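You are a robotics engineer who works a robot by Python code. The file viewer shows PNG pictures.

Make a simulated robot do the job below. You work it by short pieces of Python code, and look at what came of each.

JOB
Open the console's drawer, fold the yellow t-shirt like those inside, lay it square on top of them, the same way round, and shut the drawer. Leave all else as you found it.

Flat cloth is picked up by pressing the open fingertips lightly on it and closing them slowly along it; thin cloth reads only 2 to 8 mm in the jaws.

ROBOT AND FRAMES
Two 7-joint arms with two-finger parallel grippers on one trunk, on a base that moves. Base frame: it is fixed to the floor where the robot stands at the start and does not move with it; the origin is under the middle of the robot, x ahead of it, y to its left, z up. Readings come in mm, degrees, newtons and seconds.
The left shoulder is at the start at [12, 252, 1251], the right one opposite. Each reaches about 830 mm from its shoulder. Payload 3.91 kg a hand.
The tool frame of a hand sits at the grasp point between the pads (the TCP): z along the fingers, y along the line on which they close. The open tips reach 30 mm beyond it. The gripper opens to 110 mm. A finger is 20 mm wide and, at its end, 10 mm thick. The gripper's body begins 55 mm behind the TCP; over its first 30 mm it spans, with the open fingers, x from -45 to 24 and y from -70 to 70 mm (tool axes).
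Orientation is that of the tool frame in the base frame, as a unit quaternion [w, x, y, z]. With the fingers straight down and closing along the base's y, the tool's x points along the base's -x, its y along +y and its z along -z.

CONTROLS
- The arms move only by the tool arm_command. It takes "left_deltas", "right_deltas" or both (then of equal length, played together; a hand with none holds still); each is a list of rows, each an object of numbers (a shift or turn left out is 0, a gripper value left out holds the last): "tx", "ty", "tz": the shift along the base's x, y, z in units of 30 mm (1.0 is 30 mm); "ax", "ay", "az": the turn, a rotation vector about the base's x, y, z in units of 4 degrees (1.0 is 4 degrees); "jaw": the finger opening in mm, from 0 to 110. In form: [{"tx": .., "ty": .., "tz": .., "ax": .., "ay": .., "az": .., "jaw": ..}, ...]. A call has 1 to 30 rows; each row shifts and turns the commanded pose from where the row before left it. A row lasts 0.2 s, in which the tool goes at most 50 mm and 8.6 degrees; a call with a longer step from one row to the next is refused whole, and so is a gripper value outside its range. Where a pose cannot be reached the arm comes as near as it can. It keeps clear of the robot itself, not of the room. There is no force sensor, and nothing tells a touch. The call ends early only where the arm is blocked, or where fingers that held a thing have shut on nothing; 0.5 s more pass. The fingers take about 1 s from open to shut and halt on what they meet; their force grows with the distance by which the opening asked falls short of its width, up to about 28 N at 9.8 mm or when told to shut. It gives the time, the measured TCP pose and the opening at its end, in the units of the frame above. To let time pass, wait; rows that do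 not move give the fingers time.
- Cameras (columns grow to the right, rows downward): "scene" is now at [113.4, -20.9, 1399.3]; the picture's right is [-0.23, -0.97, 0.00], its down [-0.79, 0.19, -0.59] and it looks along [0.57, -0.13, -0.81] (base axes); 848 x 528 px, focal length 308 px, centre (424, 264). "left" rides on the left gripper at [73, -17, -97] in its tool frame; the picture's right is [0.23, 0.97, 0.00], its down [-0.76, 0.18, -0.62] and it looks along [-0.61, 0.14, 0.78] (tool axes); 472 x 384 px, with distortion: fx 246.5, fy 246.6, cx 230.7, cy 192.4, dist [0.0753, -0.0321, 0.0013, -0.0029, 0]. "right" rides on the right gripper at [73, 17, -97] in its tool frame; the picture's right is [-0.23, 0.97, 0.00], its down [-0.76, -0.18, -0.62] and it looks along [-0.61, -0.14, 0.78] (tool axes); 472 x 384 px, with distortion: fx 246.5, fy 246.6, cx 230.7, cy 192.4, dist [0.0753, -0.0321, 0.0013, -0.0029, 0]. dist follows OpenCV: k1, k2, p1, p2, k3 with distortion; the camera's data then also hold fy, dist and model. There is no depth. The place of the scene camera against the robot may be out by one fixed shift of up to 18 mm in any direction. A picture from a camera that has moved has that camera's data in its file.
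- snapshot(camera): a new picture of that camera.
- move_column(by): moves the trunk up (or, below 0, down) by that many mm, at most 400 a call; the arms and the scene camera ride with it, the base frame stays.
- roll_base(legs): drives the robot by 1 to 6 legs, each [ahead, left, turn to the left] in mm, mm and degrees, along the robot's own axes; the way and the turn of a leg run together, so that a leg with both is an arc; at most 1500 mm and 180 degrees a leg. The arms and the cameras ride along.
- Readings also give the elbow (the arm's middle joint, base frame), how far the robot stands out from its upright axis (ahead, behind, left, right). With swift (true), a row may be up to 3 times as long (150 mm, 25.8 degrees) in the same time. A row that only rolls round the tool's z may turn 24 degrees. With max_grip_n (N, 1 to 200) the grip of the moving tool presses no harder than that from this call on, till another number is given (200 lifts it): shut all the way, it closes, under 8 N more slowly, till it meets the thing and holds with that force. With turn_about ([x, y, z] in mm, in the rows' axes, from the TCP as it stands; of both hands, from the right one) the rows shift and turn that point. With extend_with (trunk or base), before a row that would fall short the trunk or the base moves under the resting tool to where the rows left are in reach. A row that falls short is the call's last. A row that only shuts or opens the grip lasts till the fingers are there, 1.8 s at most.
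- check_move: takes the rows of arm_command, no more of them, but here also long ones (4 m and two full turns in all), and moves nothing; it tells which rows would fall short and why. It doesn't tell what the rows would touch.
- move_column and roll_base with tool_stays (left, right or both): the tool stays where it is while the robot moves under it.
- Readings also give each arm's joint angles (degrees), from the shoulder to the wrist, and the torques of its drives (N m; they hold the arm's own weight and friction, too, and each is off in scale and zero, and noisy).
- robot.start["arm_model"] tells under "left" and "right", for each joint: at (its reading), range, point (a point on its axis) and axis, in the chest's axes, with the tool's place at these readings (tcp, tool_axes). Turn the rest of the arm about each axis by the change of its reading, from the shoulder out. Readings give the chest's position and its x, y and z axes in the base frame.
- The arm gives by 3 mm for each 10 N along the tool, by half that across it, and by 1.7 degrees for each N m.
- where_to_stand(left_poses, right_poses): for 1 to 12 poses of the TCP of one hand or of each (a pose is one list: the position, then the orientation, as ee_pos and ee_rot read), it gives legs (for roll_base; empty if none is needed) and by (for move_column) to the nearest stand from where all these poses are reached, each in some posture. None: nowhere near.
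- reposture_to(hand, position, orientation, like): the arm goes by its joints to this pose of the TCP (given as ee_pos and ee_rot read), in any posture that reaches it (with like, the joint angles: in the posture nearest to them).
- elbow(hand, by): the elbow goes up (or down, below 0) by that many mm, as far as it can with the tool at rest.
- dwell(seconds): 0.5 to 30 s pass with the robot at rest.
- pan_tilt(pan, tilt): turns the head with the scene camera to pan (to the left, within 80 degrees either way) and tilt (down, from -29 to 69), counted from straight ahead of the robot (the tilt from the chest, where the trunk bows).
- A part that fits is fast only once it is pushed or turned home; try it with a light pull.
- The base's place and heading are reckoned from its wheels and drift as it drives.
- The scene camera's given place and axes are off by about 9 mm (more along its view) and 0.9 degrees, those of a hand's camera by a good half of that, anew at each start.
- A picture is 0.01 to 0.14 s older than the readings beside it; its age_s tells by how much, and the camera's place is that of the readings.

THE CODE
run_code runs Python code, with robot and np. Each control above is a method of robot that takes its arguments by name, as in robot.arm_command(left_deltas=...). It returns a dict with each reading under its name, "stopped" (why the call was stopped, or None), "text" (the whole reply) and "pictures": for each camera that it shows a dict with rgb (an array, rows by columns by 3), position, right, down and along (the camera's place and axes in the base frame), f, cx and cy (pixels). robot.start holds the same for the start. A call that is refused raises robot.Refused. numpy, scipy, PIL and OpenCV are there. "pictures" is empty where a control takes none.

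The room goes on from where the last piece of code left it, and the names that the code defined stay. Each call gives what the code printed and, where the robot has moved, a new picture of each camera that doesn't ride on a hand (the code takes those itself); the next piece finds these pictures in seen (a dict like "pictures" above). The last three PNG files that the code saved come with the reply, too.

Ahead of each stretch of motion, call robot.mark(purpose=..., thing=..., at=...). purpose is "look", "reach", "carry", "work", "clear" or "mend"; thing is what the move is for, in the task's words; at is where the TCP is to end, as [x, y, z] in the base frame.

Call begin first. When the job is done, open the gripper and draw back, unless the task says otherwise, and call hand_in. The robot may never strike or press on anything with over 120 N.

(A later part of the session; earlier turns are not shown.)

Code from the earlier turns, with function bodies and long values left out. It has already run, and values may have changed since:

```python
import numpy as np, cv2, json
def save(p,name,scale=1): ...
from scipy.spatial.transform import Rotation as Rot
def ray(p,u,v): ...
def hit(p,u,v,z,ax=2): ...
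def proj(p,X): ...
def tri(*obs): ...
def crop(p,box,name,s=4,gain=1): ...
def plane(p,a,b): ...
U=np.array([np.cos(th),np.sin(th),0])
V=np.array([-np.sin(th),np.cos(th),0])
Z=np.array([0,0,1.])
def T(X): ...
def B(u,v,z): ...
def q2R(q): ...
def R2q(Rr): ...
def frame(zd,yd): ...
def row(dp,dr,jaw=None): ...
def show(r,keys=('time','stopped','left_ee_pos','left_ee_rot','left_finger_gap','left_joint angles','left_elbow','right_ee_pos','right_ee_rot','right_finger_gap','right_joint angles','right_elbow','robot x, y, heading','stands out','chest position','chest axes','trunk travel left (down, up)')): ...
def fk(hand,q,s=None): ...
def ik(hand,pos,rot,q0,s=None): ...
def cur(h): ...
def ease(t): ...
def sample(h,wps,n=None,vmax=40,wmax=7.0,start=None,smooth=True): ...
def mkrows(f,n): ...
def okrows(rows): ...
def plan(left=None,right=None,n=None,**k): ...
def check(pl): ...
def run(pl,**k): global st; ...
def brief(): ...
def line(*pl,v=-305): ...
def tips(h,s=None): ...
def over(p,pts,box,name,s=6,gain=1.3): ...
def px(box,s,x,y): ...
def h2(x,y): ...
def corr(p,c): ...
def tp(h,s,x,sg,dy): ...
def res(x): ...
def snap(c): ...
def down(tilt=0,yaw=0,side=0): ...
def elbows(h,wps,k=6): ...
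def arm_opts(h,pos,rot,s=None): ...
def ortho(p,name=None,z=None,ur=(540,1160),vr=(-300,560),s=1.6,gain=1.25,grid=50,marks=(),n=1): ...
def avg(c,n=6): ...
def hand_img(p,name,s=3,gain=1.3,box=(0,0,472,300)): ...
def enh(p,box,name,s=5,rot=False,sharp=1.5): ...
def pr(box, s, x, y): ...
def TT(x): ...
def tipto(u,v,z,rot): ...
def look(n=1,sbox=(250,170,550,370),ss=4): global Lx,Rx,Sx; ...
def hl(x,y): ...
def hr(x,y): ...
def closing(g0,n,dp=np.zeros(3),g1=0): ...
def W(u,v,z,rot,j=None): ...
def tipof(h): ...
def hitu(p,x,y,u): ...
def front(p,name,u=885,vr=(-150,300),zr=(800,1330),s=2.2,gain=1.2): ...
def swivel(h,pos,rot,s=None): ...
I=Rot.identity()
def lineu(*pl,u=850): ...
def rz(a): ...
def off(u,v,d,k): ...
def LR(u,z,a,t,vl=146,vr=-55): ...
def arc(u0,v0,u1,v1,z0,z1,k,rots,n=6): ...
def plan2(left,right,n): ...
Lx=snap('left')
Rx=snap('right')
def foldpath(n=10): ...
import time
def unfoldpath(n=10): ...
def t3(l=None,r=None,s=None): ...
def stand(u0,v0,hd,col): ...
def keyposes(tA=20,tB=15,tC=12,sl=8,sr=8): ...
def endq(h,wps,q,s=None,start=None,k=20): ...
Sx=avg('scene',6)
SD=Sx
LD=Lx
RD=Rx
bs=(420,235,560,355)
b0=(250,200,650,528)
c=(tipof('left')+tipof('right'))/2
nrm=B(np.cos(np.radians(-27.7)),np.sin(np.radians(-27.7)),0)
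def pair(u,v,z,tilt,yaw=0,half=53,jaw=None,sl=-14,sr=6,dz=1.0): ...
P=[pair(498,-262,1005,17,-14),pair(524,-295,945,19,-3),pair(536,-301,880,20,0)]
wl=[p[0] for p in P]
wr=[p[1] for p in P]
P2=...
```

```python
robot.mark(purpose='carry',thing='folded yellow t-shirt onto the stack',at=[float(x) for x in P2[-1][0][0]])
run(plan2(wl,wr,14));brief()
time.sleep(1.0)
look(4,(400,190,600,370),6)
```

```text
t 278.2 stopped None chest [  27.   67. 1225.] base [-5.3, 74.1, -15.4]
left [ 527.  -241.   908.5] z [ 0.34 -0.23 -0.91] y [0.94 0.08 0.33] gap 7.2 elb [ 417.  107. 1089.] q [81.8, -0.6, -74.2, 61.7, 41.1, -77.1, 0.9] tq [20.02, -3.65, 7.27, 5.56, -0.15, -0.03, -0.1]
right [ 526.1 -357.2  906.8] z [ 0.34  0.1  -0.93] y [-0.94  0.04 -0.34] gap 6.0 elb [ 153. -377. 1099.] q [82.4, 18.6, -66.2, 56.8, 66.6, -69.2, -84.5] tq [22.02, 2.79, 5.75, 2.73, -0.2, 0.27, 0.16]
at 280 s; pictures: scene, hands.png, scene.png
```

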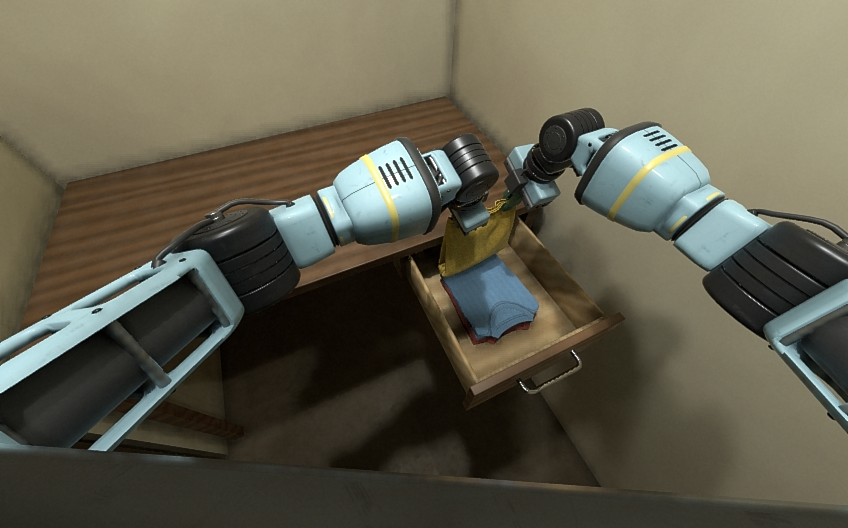

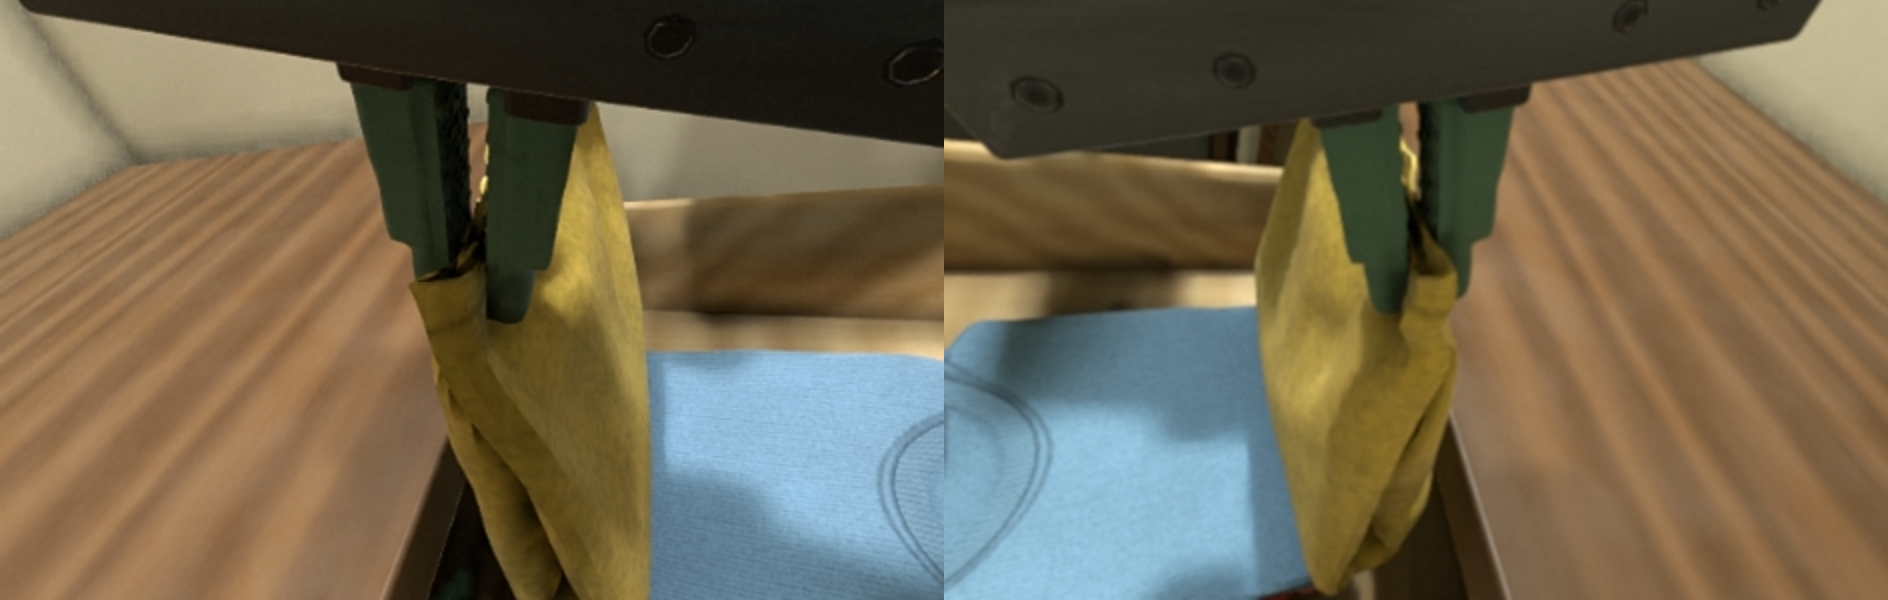

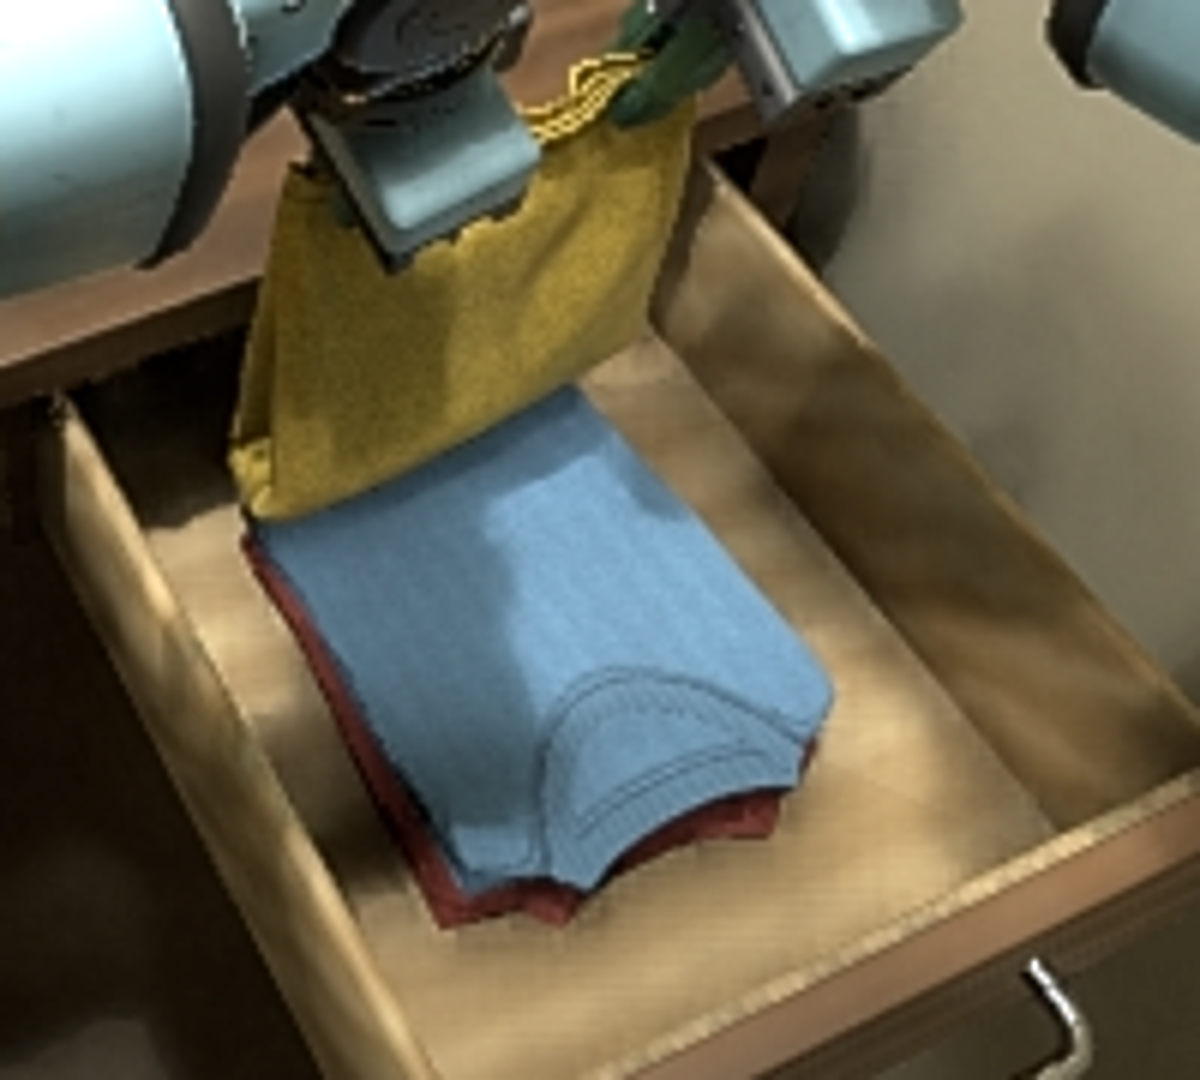

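```python
bs=(400,190,600,370)
X,e=tri((Sx,*px(bs,6,645,333)),(Rx,*hr(1330,592)));print('R bottom',T(X),e)
for u in (525,535,545): 
    o=[]
    for q in ((258,517),(450,450),(645,333)):
        p,d=ray(Sx,*px(bs,6,*q));o.append(T(p+d*(u-p@U)/(d@U)))
    print(u,o)
X,e=tri((Lx,*hl(878,470)),(Rx,*hr(1052,450)),(Sx,*px(bs,6,608,668)));print('neck bottom',T(X),e)
for z in (680,690):
    print(z,'right edge (Lcam)',[T(hit(Lx,*hl(*q),z)) for q in ((660,351),(780,350),(900,354))],'right edge(Rcam)',T(hit(Rx,*hr(1290,592),z)),'left edge (Rcam)',[T(hit(Rx,*hr(*q),z)) for q in ((980,322),(1130,311),(1250,307))])
    print('   scene',[T(hit(Sx,*px(bs,6,*q),z)) for q in ((260,535),(360,700),(580,388),(700,520),(830,690))])
```

```text
R bottom [ 533. -399.  728.] [2.7, 2.7]
525 [array([ 525., -210.,  710.]), array([ 525., -303.,  704.]), array([ 525., -394.,  737.])]
535 [array([ 535., -216.,  693.]), array([ 535., -311.,  686.]), array([ 535., -405.,  720.])]
545 [array([ 545., -222.,  675.]), array([ 545., -320.,  668.]), array([ 545., -416.,  703.])]
neck bottom [ 414. -313.  700.] [6.1, 6.0, 6.9]
680 right edge (Lcam) [array([ 511., -397.,  680.]), array([ 441., -404.,  680.]), array([ 381., -407.,  680.])] right edge(Rcam) [ 527. -385.  680.] left edge (Rcam) [array([ 366., -221.,  680.]), array([ 439., -217.,  680.]), array([ 511., -217.,  680.])]
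   scene [array([ 533., -217.,  680.]), array([ 445., -218.,  680.]), array([ 544., -385.,  680.]), array([ 460., -394.,  680.]), array([ 368., -395.,  680.])]
690 right edge (Lcam) [array([ 510., -388.,  690.]), array([ 442., -396.,  690.]), array([ 385., -398.,  690.])] right edge(Rcam) [ 525. -387.  690.] left edge (Rcam) [array([ 370., -228.,  690.]), array([ 440., -224.,  690.]), array([ 510., -224.,  690.])]
   scene [array([ 528., -214.,  690.]), array([ 440., -215.,  690.]), array([ 538., -380.,  690.]), array([ 456., -388.,  690.]), array([ 365., -389.,  690.])]
at 280 s; pictures: none, as the robot has not moved
```

```python
P2=[pair(541,-301,862,20),pair(520,-301,843,20),pair(482,-301,816,21),pair(444,-301,781,22),pair(412,-301,746,22),pair(394,-301,722,22)]
run(plan2([p[0] for p in P2],[p[1] for p in P2],18));brief();print(tipof('left'),tipof('right'))
look(4,(400,210,620,390),5)
ortho(Sx,'ortho.png',z=715,ur=(280,620),vr=(-480,-130),s=2.6,gain=1.4)
```

```text
t 283.7 stopped None chest [  27.   67. 1225.] base [-5.3, 74.1, -15.4]
left [ 382.4 -240.8  750.4] z [ 0.37 -0.23 -0.9 ] y [0.93 0.09 0.36] gap 7.2 elb [ 344.   97. 1005.] q [65.2, -7.9, -87.9, 61.0, 24.0, -70.0, 20.9] tq [14.7, -6.86, 5.94, 6.55, -0.1, -0.14, -0.1]
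right [ 383.1 -356.4  748.9] z [ 0.37  0.1  -0.92] y [-0.93  0.04 -0.37] gap 6.0 elb [  24. -416. 1023.] q [60.9, 36.6, -70.3, 79.3, 57.9, -51.8, -77.0] tq [16.23, 6.05, 6.12, 3.48, -0.2, 0.21, 0.18]
[ 393.61402273 -247.70576865  723.45155658] [ 394.18680765 -353.23473222  721.20227132]
at 286 s; pictures: scene, hands.png, scene.png, ortho.png
```

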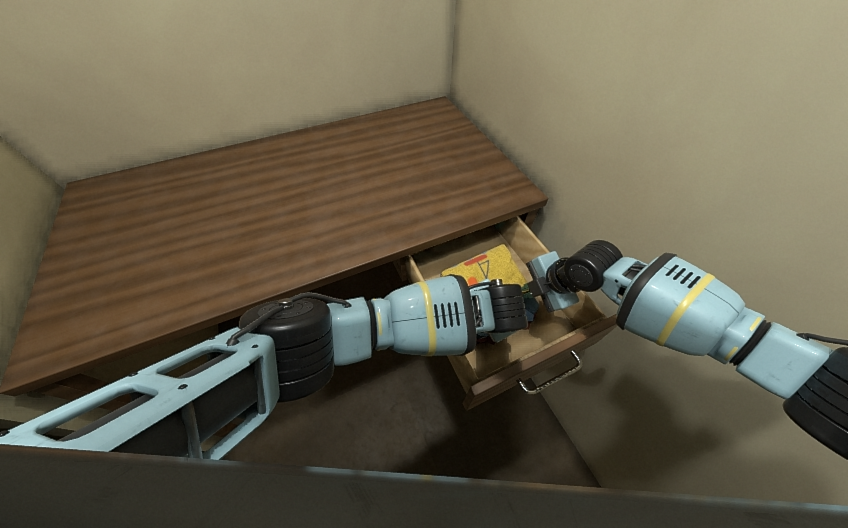

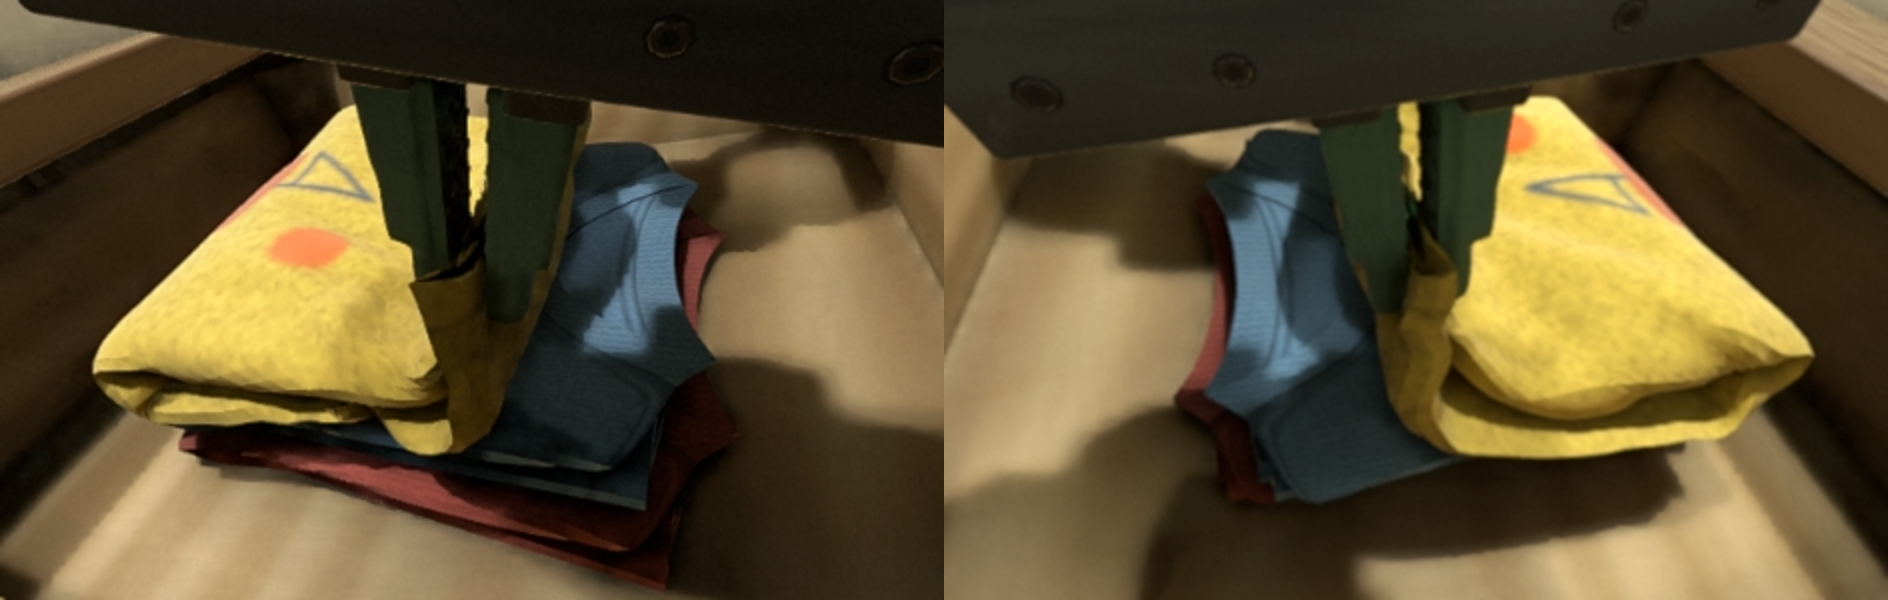

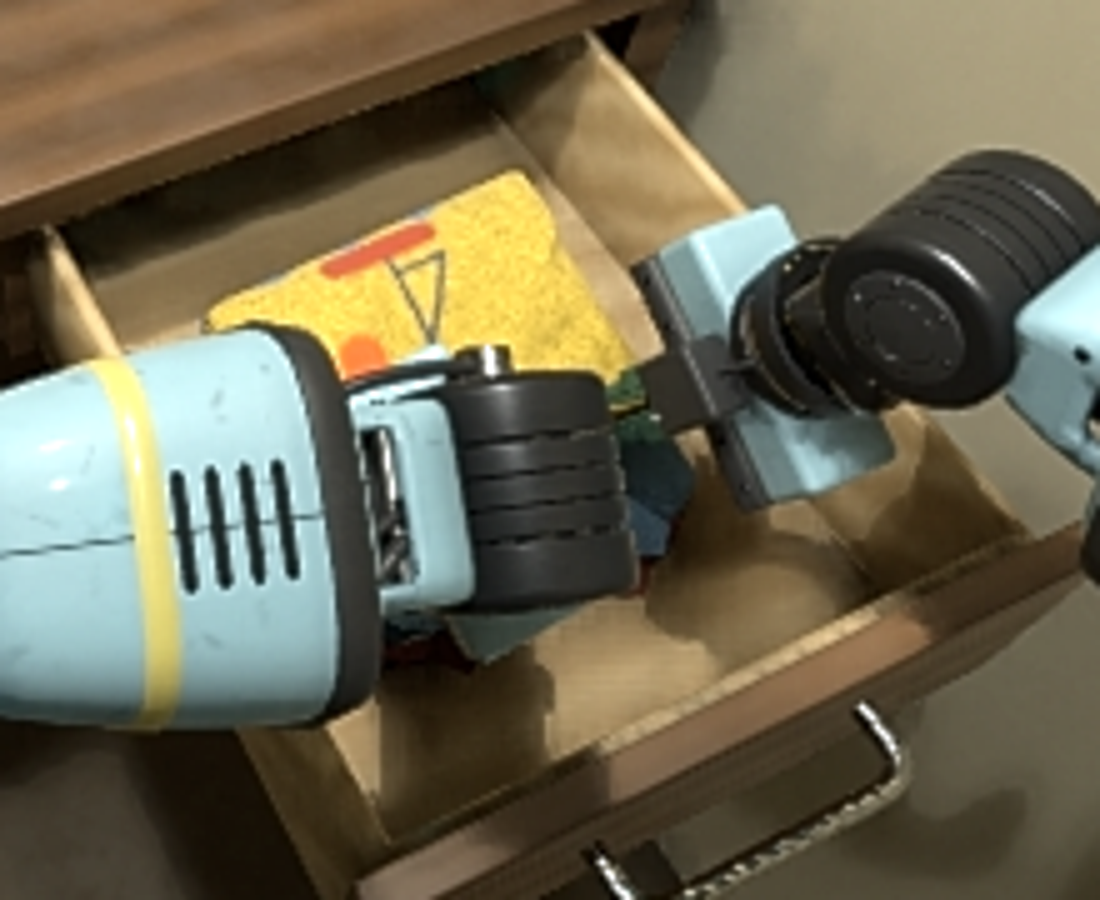

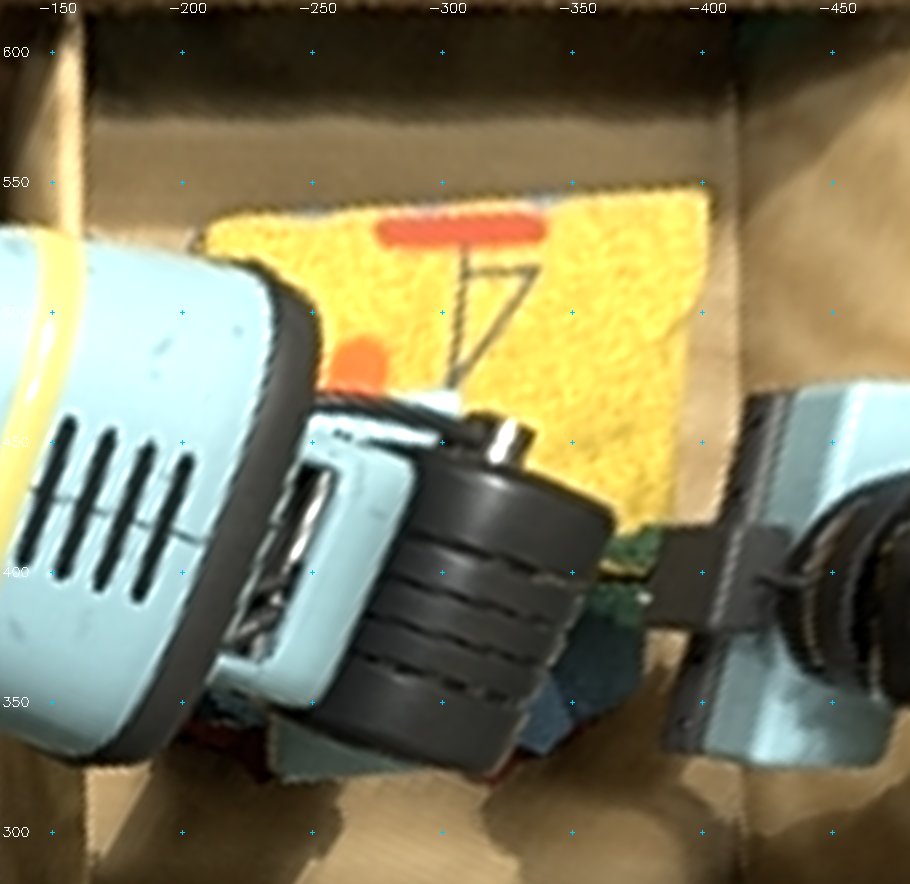

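```python
bs=(400,210,620,390)
X,e=tri((Sx,*px(bs,5,205,325)),(Lx,*hl(95,372)));print('far L',T(X),e)
X,e=tri((Sx,*px(bs,5,520,172)),(Rx,*hr(1813,355)));print('far R',T(X),e)
X,e=tri((Sx,*px(bs,5,432,342)),(Rx,*hr(1528,190)),(Lx,*hl(375,199)));print('mast tip',T(X),e)
X,e=tri((Sx,*px(bs,5,443,254)),(Rx,*hr(1650,213)),(Lx,*hl(323,152)));print('sail corner',T(X),e)
for nm,a,b in (('blue Lcollar',(716,360),(1207,185)),('blue Rcollar',(697,185),(1205,392)),('red Lcollar',(737,432),(1197,205)),('red Rcollar',(723,237),(1175,400))):
    X,e=tri((Lx,*hl(*a)),(Rx,*hr(*b)));print(nm,T(X),e)
print('L side yellow',[T(hit(Lx,*hl(*q),698)) for q in ((450,452),(300,423),(150,420))],'blue',[T(hit(Lx,*hl(*q),685)) for q in ((610,468),(400,455))])
print('R side yellow',[T(hit(Rx,*hr(*q),698)) for q in ((1450,455),(1600,455),(1725,438))],'blue',[T(hit(Rx,*hr(*q),685)) for q in ((1310,500),(1450,463))])
```

```text
far L [ 525. -208.  719.] [3.4, 3.4]
far R [ 535. -391.  729.] [1.7, 1.7]
mast tip [ 465. -302.  721.] [4.1, 2.2, 2.9]
sail corner [ 503. -327.  735.] [2.5, 1.2, 2.3]
blue Lcollar [ 337. -266.  676.] [1.2, 1.2]
blue Rcollar [ 340. -361.  678.] [0.6, 0.6]
red Lcollar [ 333. -256.  656.] [1.5, 1.5]
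red Rcollar [ 332. -351.  656.] [1.0, 1.0]
L side yellow [array([ 397., -213.,  698.]), array([ 450., -215.,  698.]), array([ 514., -209.,  698.])] blue [array([ 360., -223.,  685.]), array([ 420., -217.,  685.])]
R side yellow [array([ 402., -396.,  698.]), array([ 451., -402.,  698.]), array([ 507., -403.,  698.])] blue [array([ 366., -397.,  685.]), array([ 408., -394.,  685.])]
at 286 s; pictures: none, as the robot has not moved
```

```python
P3=[pair(414,-301,748,22),pair(448,-301,786,22),pair(488,-301,826,23),pair(528,-301,860,24),pair(553,-301,879,25)]
robot.mark(purpose='mend',thing='folded yellow t-shirt: set its fold on the far end of the stack',at=[float(x) for x in pair(405,-301,720,22)[0][0]])
pl=plan2([p[0] for p in P3],[p[1] for p in P3],14);print(check(pl));run(pl);brief()
look(3,(400,190,600,370),6)
```

```text
(14, 'every row is in reach')
t 289.5 stopped None chest [  27.   67. 1225.] base [-5.4, 74.1, -15.4]
left [ 540.8 -241.6  905.8] z [ 0.42 -0.21 -0.88] y [0.91 0.1  0.41] gap 7.2 elb [ 417.  104. 1091.] q [82.6, -1.1, -76.5, 60.0, 37.7, -75.6, 3.0] tq [20.41, -3.66, 6.96, 5.34, -0.18, 0.1, -0.14]
right [ 540.5 -357.3  904.8] z [ 0.42  0.09 -0.9 ] y [-0.91  0.04 -0.42] gap 6.0 elb [ 153. -375. 1095.] q [81.8, 18.3, -66.1, 56.2, 65.5, -63.9, -84.4] tq [21.33, 2.94, 5.55, 3.17, -0.22, 0.32, 0.12]
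at 293 s; pictures: scene, hands.png, scene.png
```

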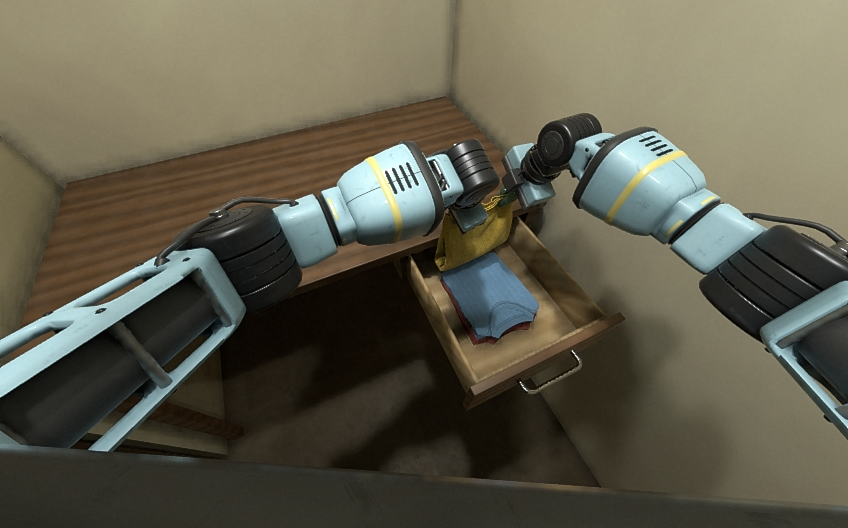

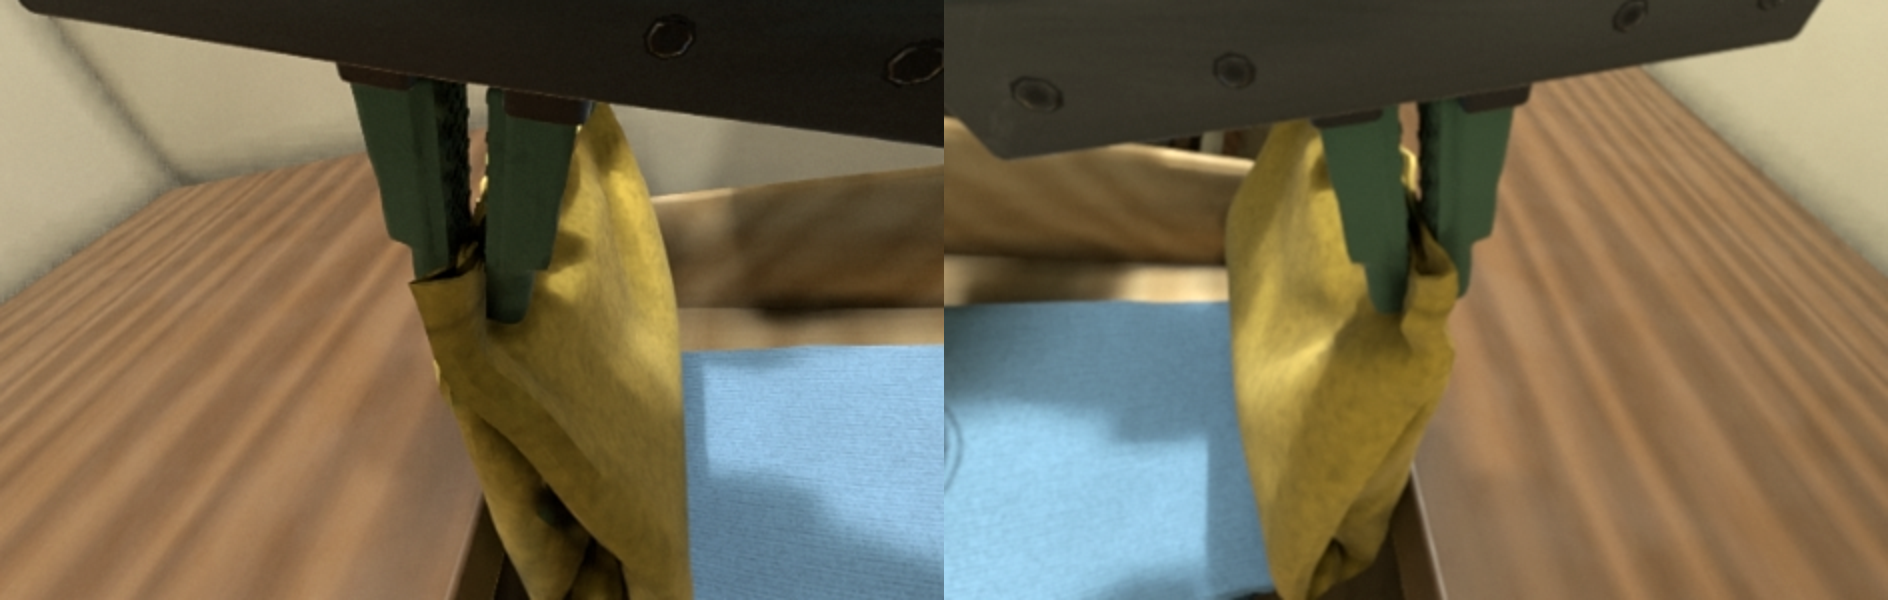

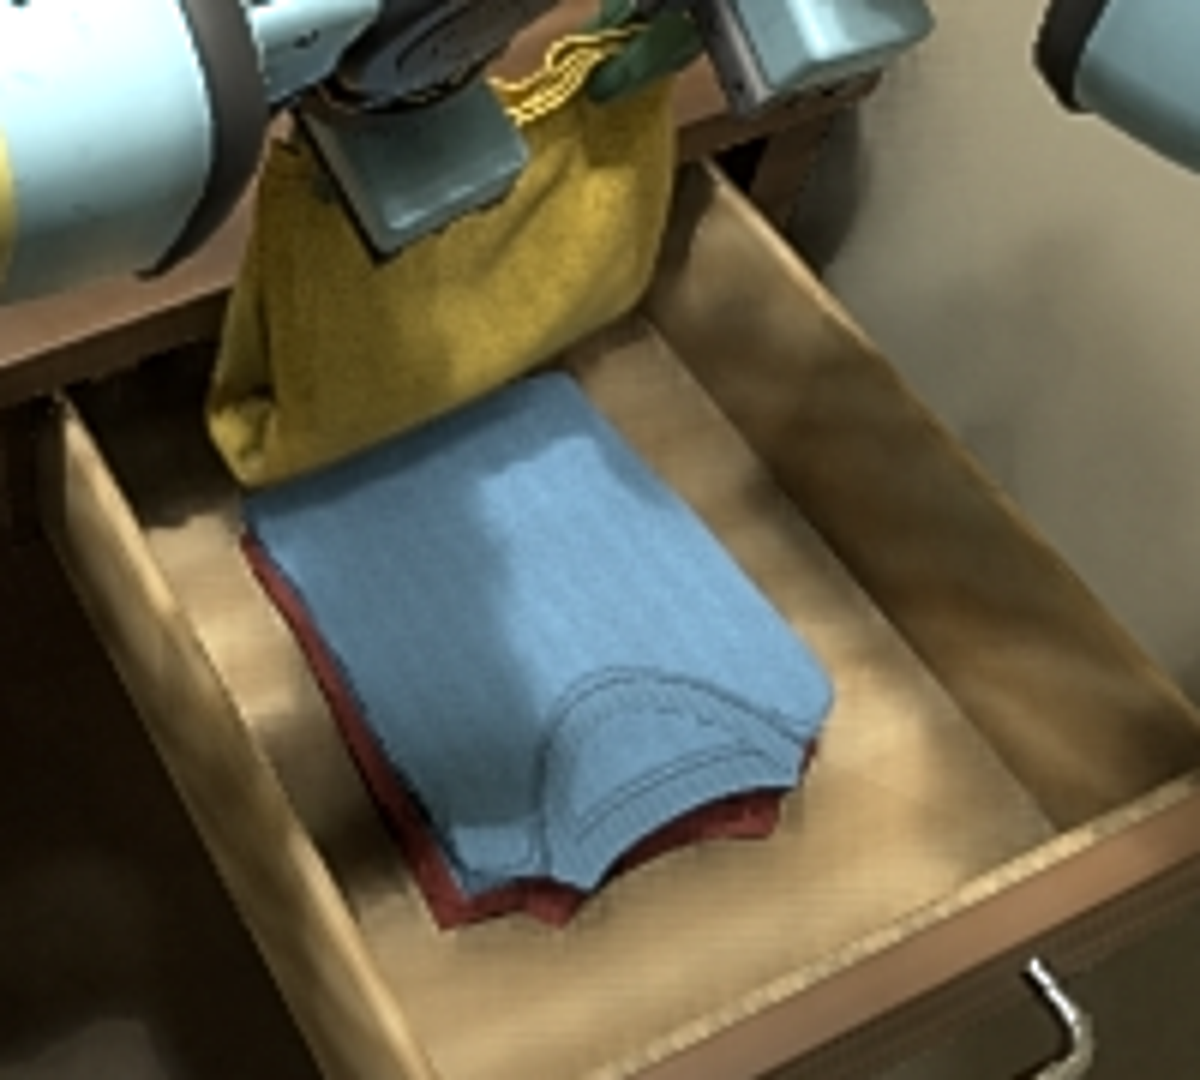

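```python
P2=[pair(554,-301,856,25),pair(536,-301,834,25),pair(499,-301,808,24),pair(460,-301,775,23),pair(426,-301,741,22),pair(402,-301,716,22)]
run(plan2([p[0] for p in P2],[p[1] for p in P2],18));brief();print(tipof('left'),tipof('right'))
look(4,(400,210,620,390),5)
ortho(Sx,'ortho.png',z=720,ur=(280,620),vr=(-480,-130),s=2.6,gain=1.2)
```

```text
t 297.0 stopped None chest [  27.   67. 1226.] base [-5.3, 74.1, -15.4]
left [ 390.3 -242.1  743.9] z [ 0.38 -0.22 -0.9 ] y [0.93 0.09 0.37] gap 7.2 elb [ 340.   95. 1005.] q [64.7, -8.7, -87.1, 57.8, 23.5, -68.3, 19.5] tq [15.0, -7.69, 5.62, 6.46, 0.0, -0.09, -0.08]
right [ 390.1 -356.7  743.1] z [ 0.38  0.09 -0.92] y [-0.92  0.04 -0.38] gap 6.0 elb [  29. -411. 1021.] q [60.8, 35.2, -70.5, 77.0, 56.9, -50.5, -76.7] tq [16.06, 6.01, 5.9, 4.14, -0.31, 0.15, 0.19]
[ 401.62679547 -248.80516851  716.95201237] [ 401.52992299 -353.86233643  715.51242779]
at 297 s; pictures: scene, hands.png, scene.png, ortho.png
```

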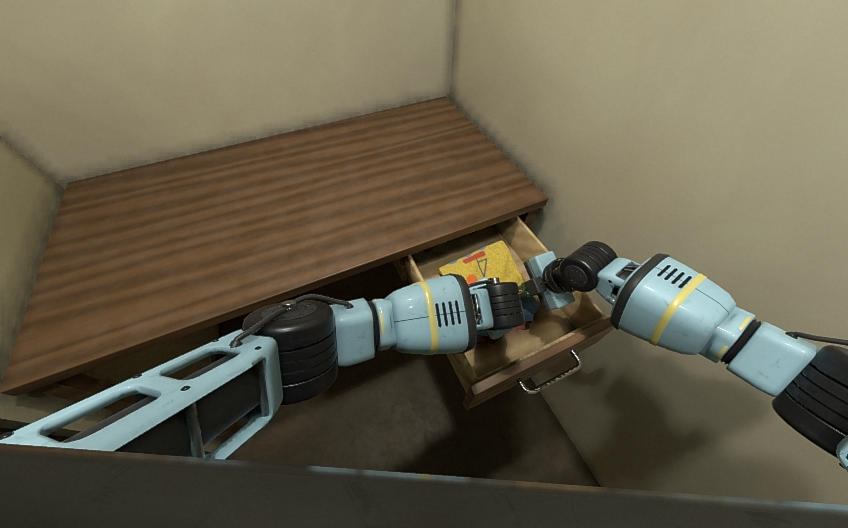

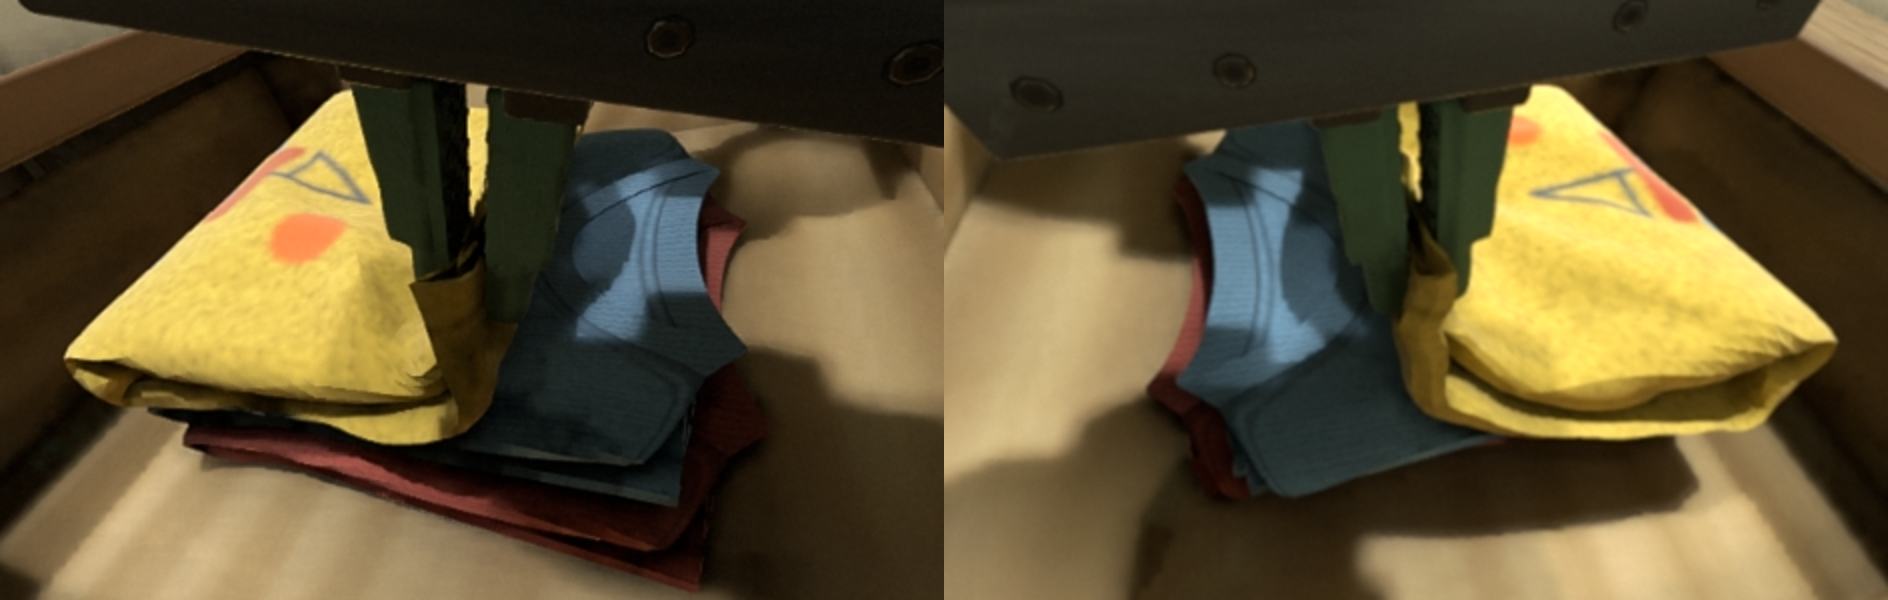

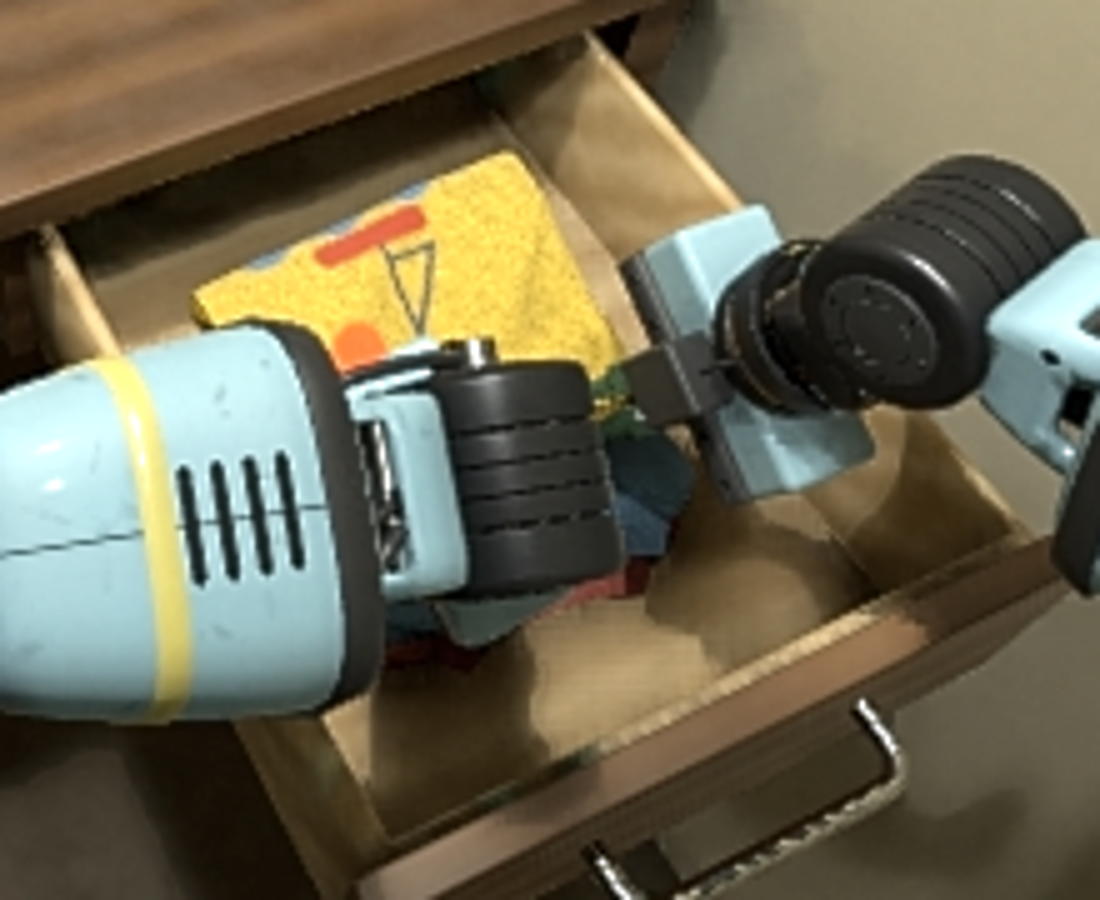

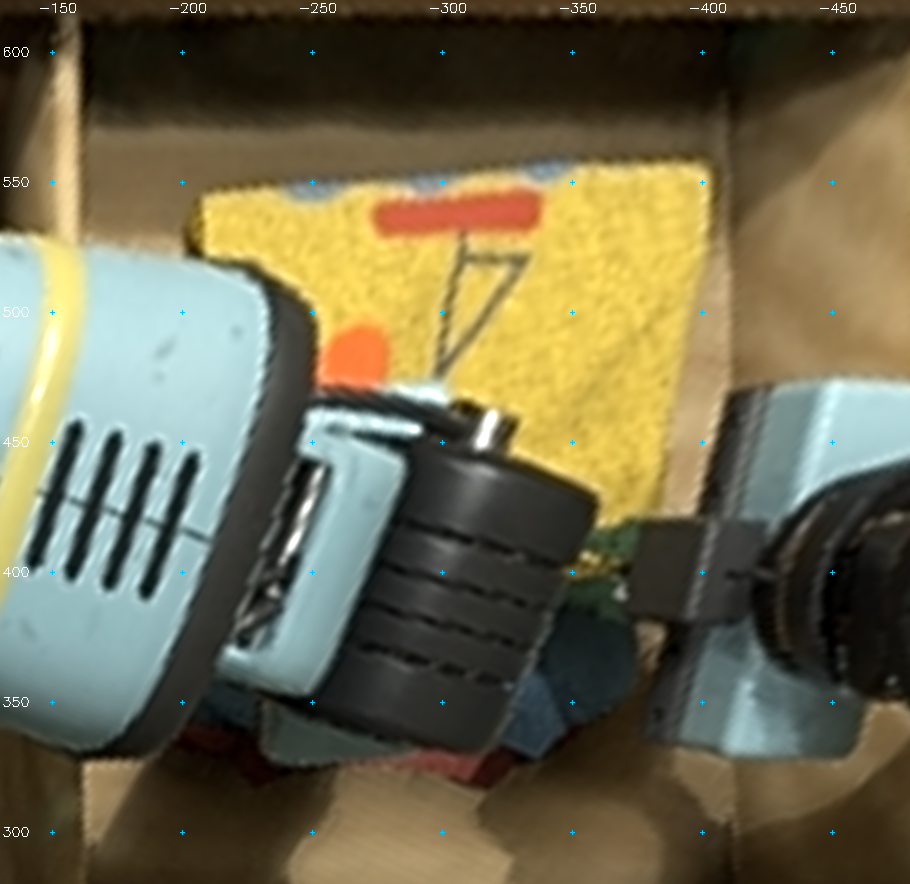

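```python
robot.mark(purpose='clear',thing='folded yellow t-shirt on the stack',at=[float(x) for x in pair(378,-301,722,18)[0][0]])
r1=Rot.from_rotvec(V*np.radians(1.0))
rows=[row(-4*Z-3*U,I),row(-3*U,I,14),row(-5*U+2*Z,I,24),row(-6*U+4*Z,I,35),row(-6*U+4*Z,I,46)]
run(dict(left_deltas=rows,right_deltas=rows));brief();print(tipof('left'),tipof('right'))
look(4,(400,210,620,390),5)
```

```text
t 298.9 stopped None chest [  27.   67. 1226.] base [-5.4, 74.1, -15.4]
left [ 367.6 -241.4  750. ] z [ 0.38 -0.22 -0.9 ] y [0.93 0.09 0.37] gap 45.8 elb [ 336.   97. 1001.] q [63.7, -8.6, -87.5, 61.9, 22.0, -71.6, 21.8] tq [15.25, -7.47, 6.16, 6.31, -0.13, 0.15, -0.18]
right [ 367.2 -356.6  748.4] z [ 0.38  0.09 -0.92] y [-0.92  0.04 -0.38] gap 45.6 elb [   7. -422. 1024.] q [59.1, 39.3, -70.3, 83.2, 55.6, -50.8, -74.5] tq [14.37, 6.92, 6.07, 3.71, -0.3, 0.21, 0.31]
[ 378.92583574 -248.13701631  723.05201237] [ 378.59948594 -353.73112721  720.81476735]
at 299 s; pictures: scene, hands.png, scene.png
```

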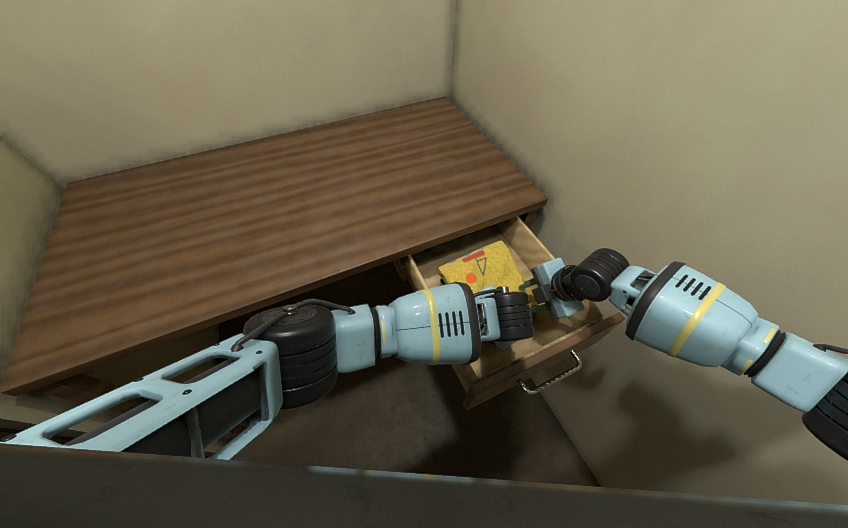

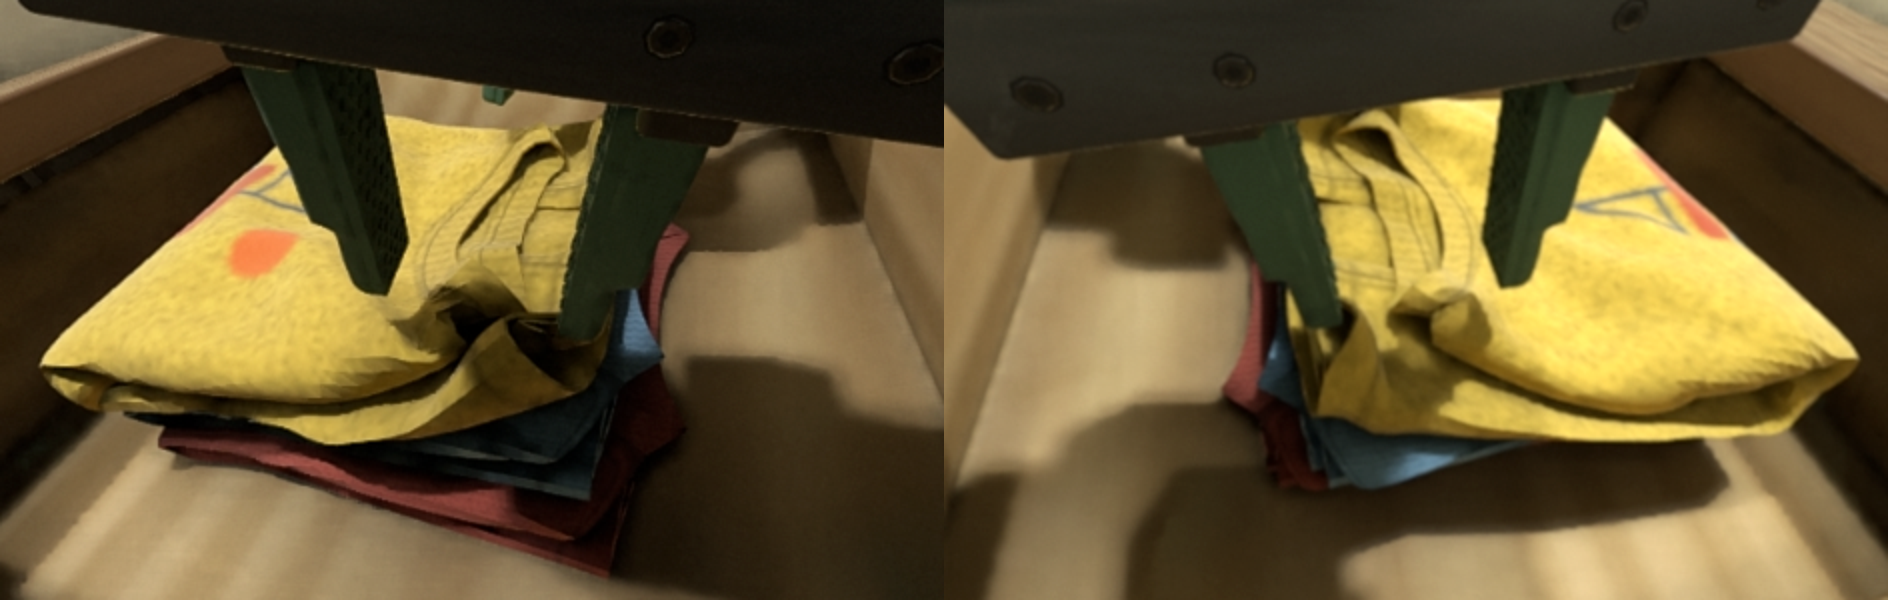

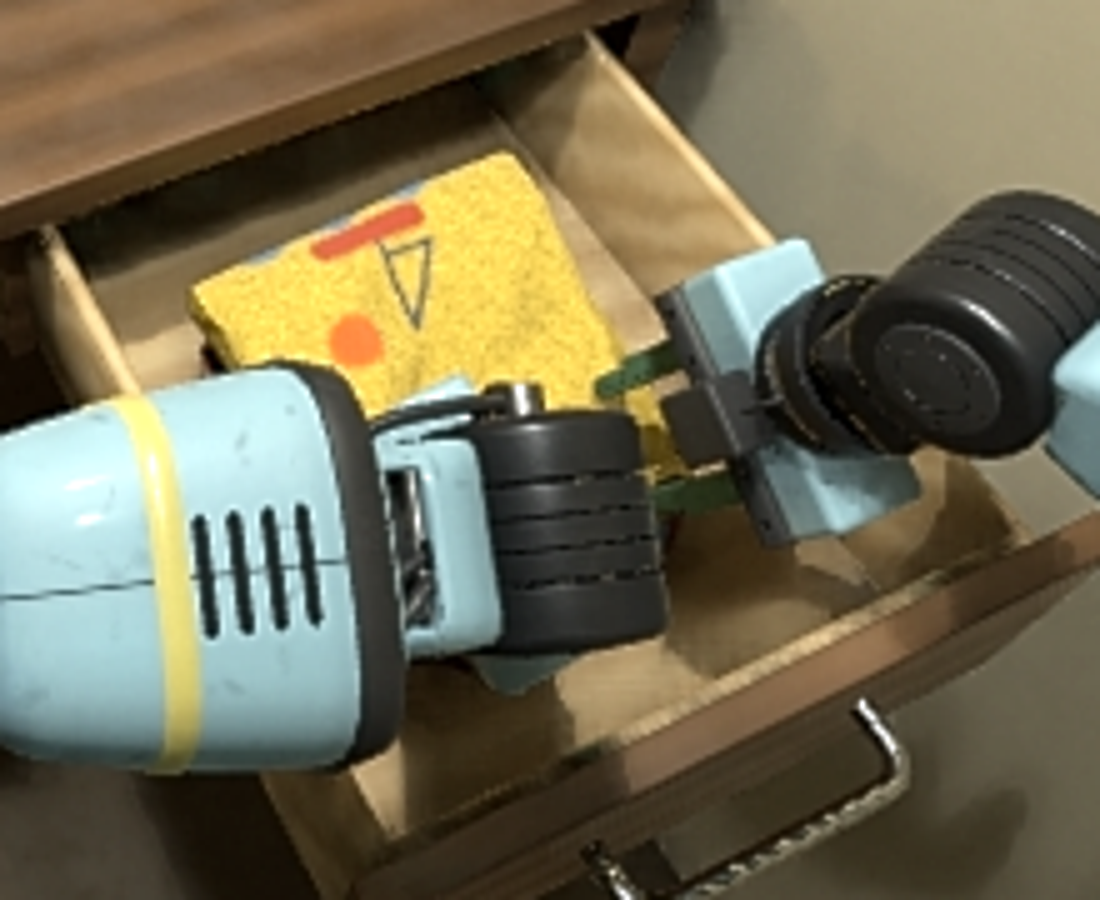

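```python
bl=(120,70,300,260);br=(170,70,350,260)
enh(Lx,bl,'l.png',6,True,1.0);enh(Rx,br,'r.png',6,True,1.0)
```

```text
at 299 s; pictures: l.png, r.png
```

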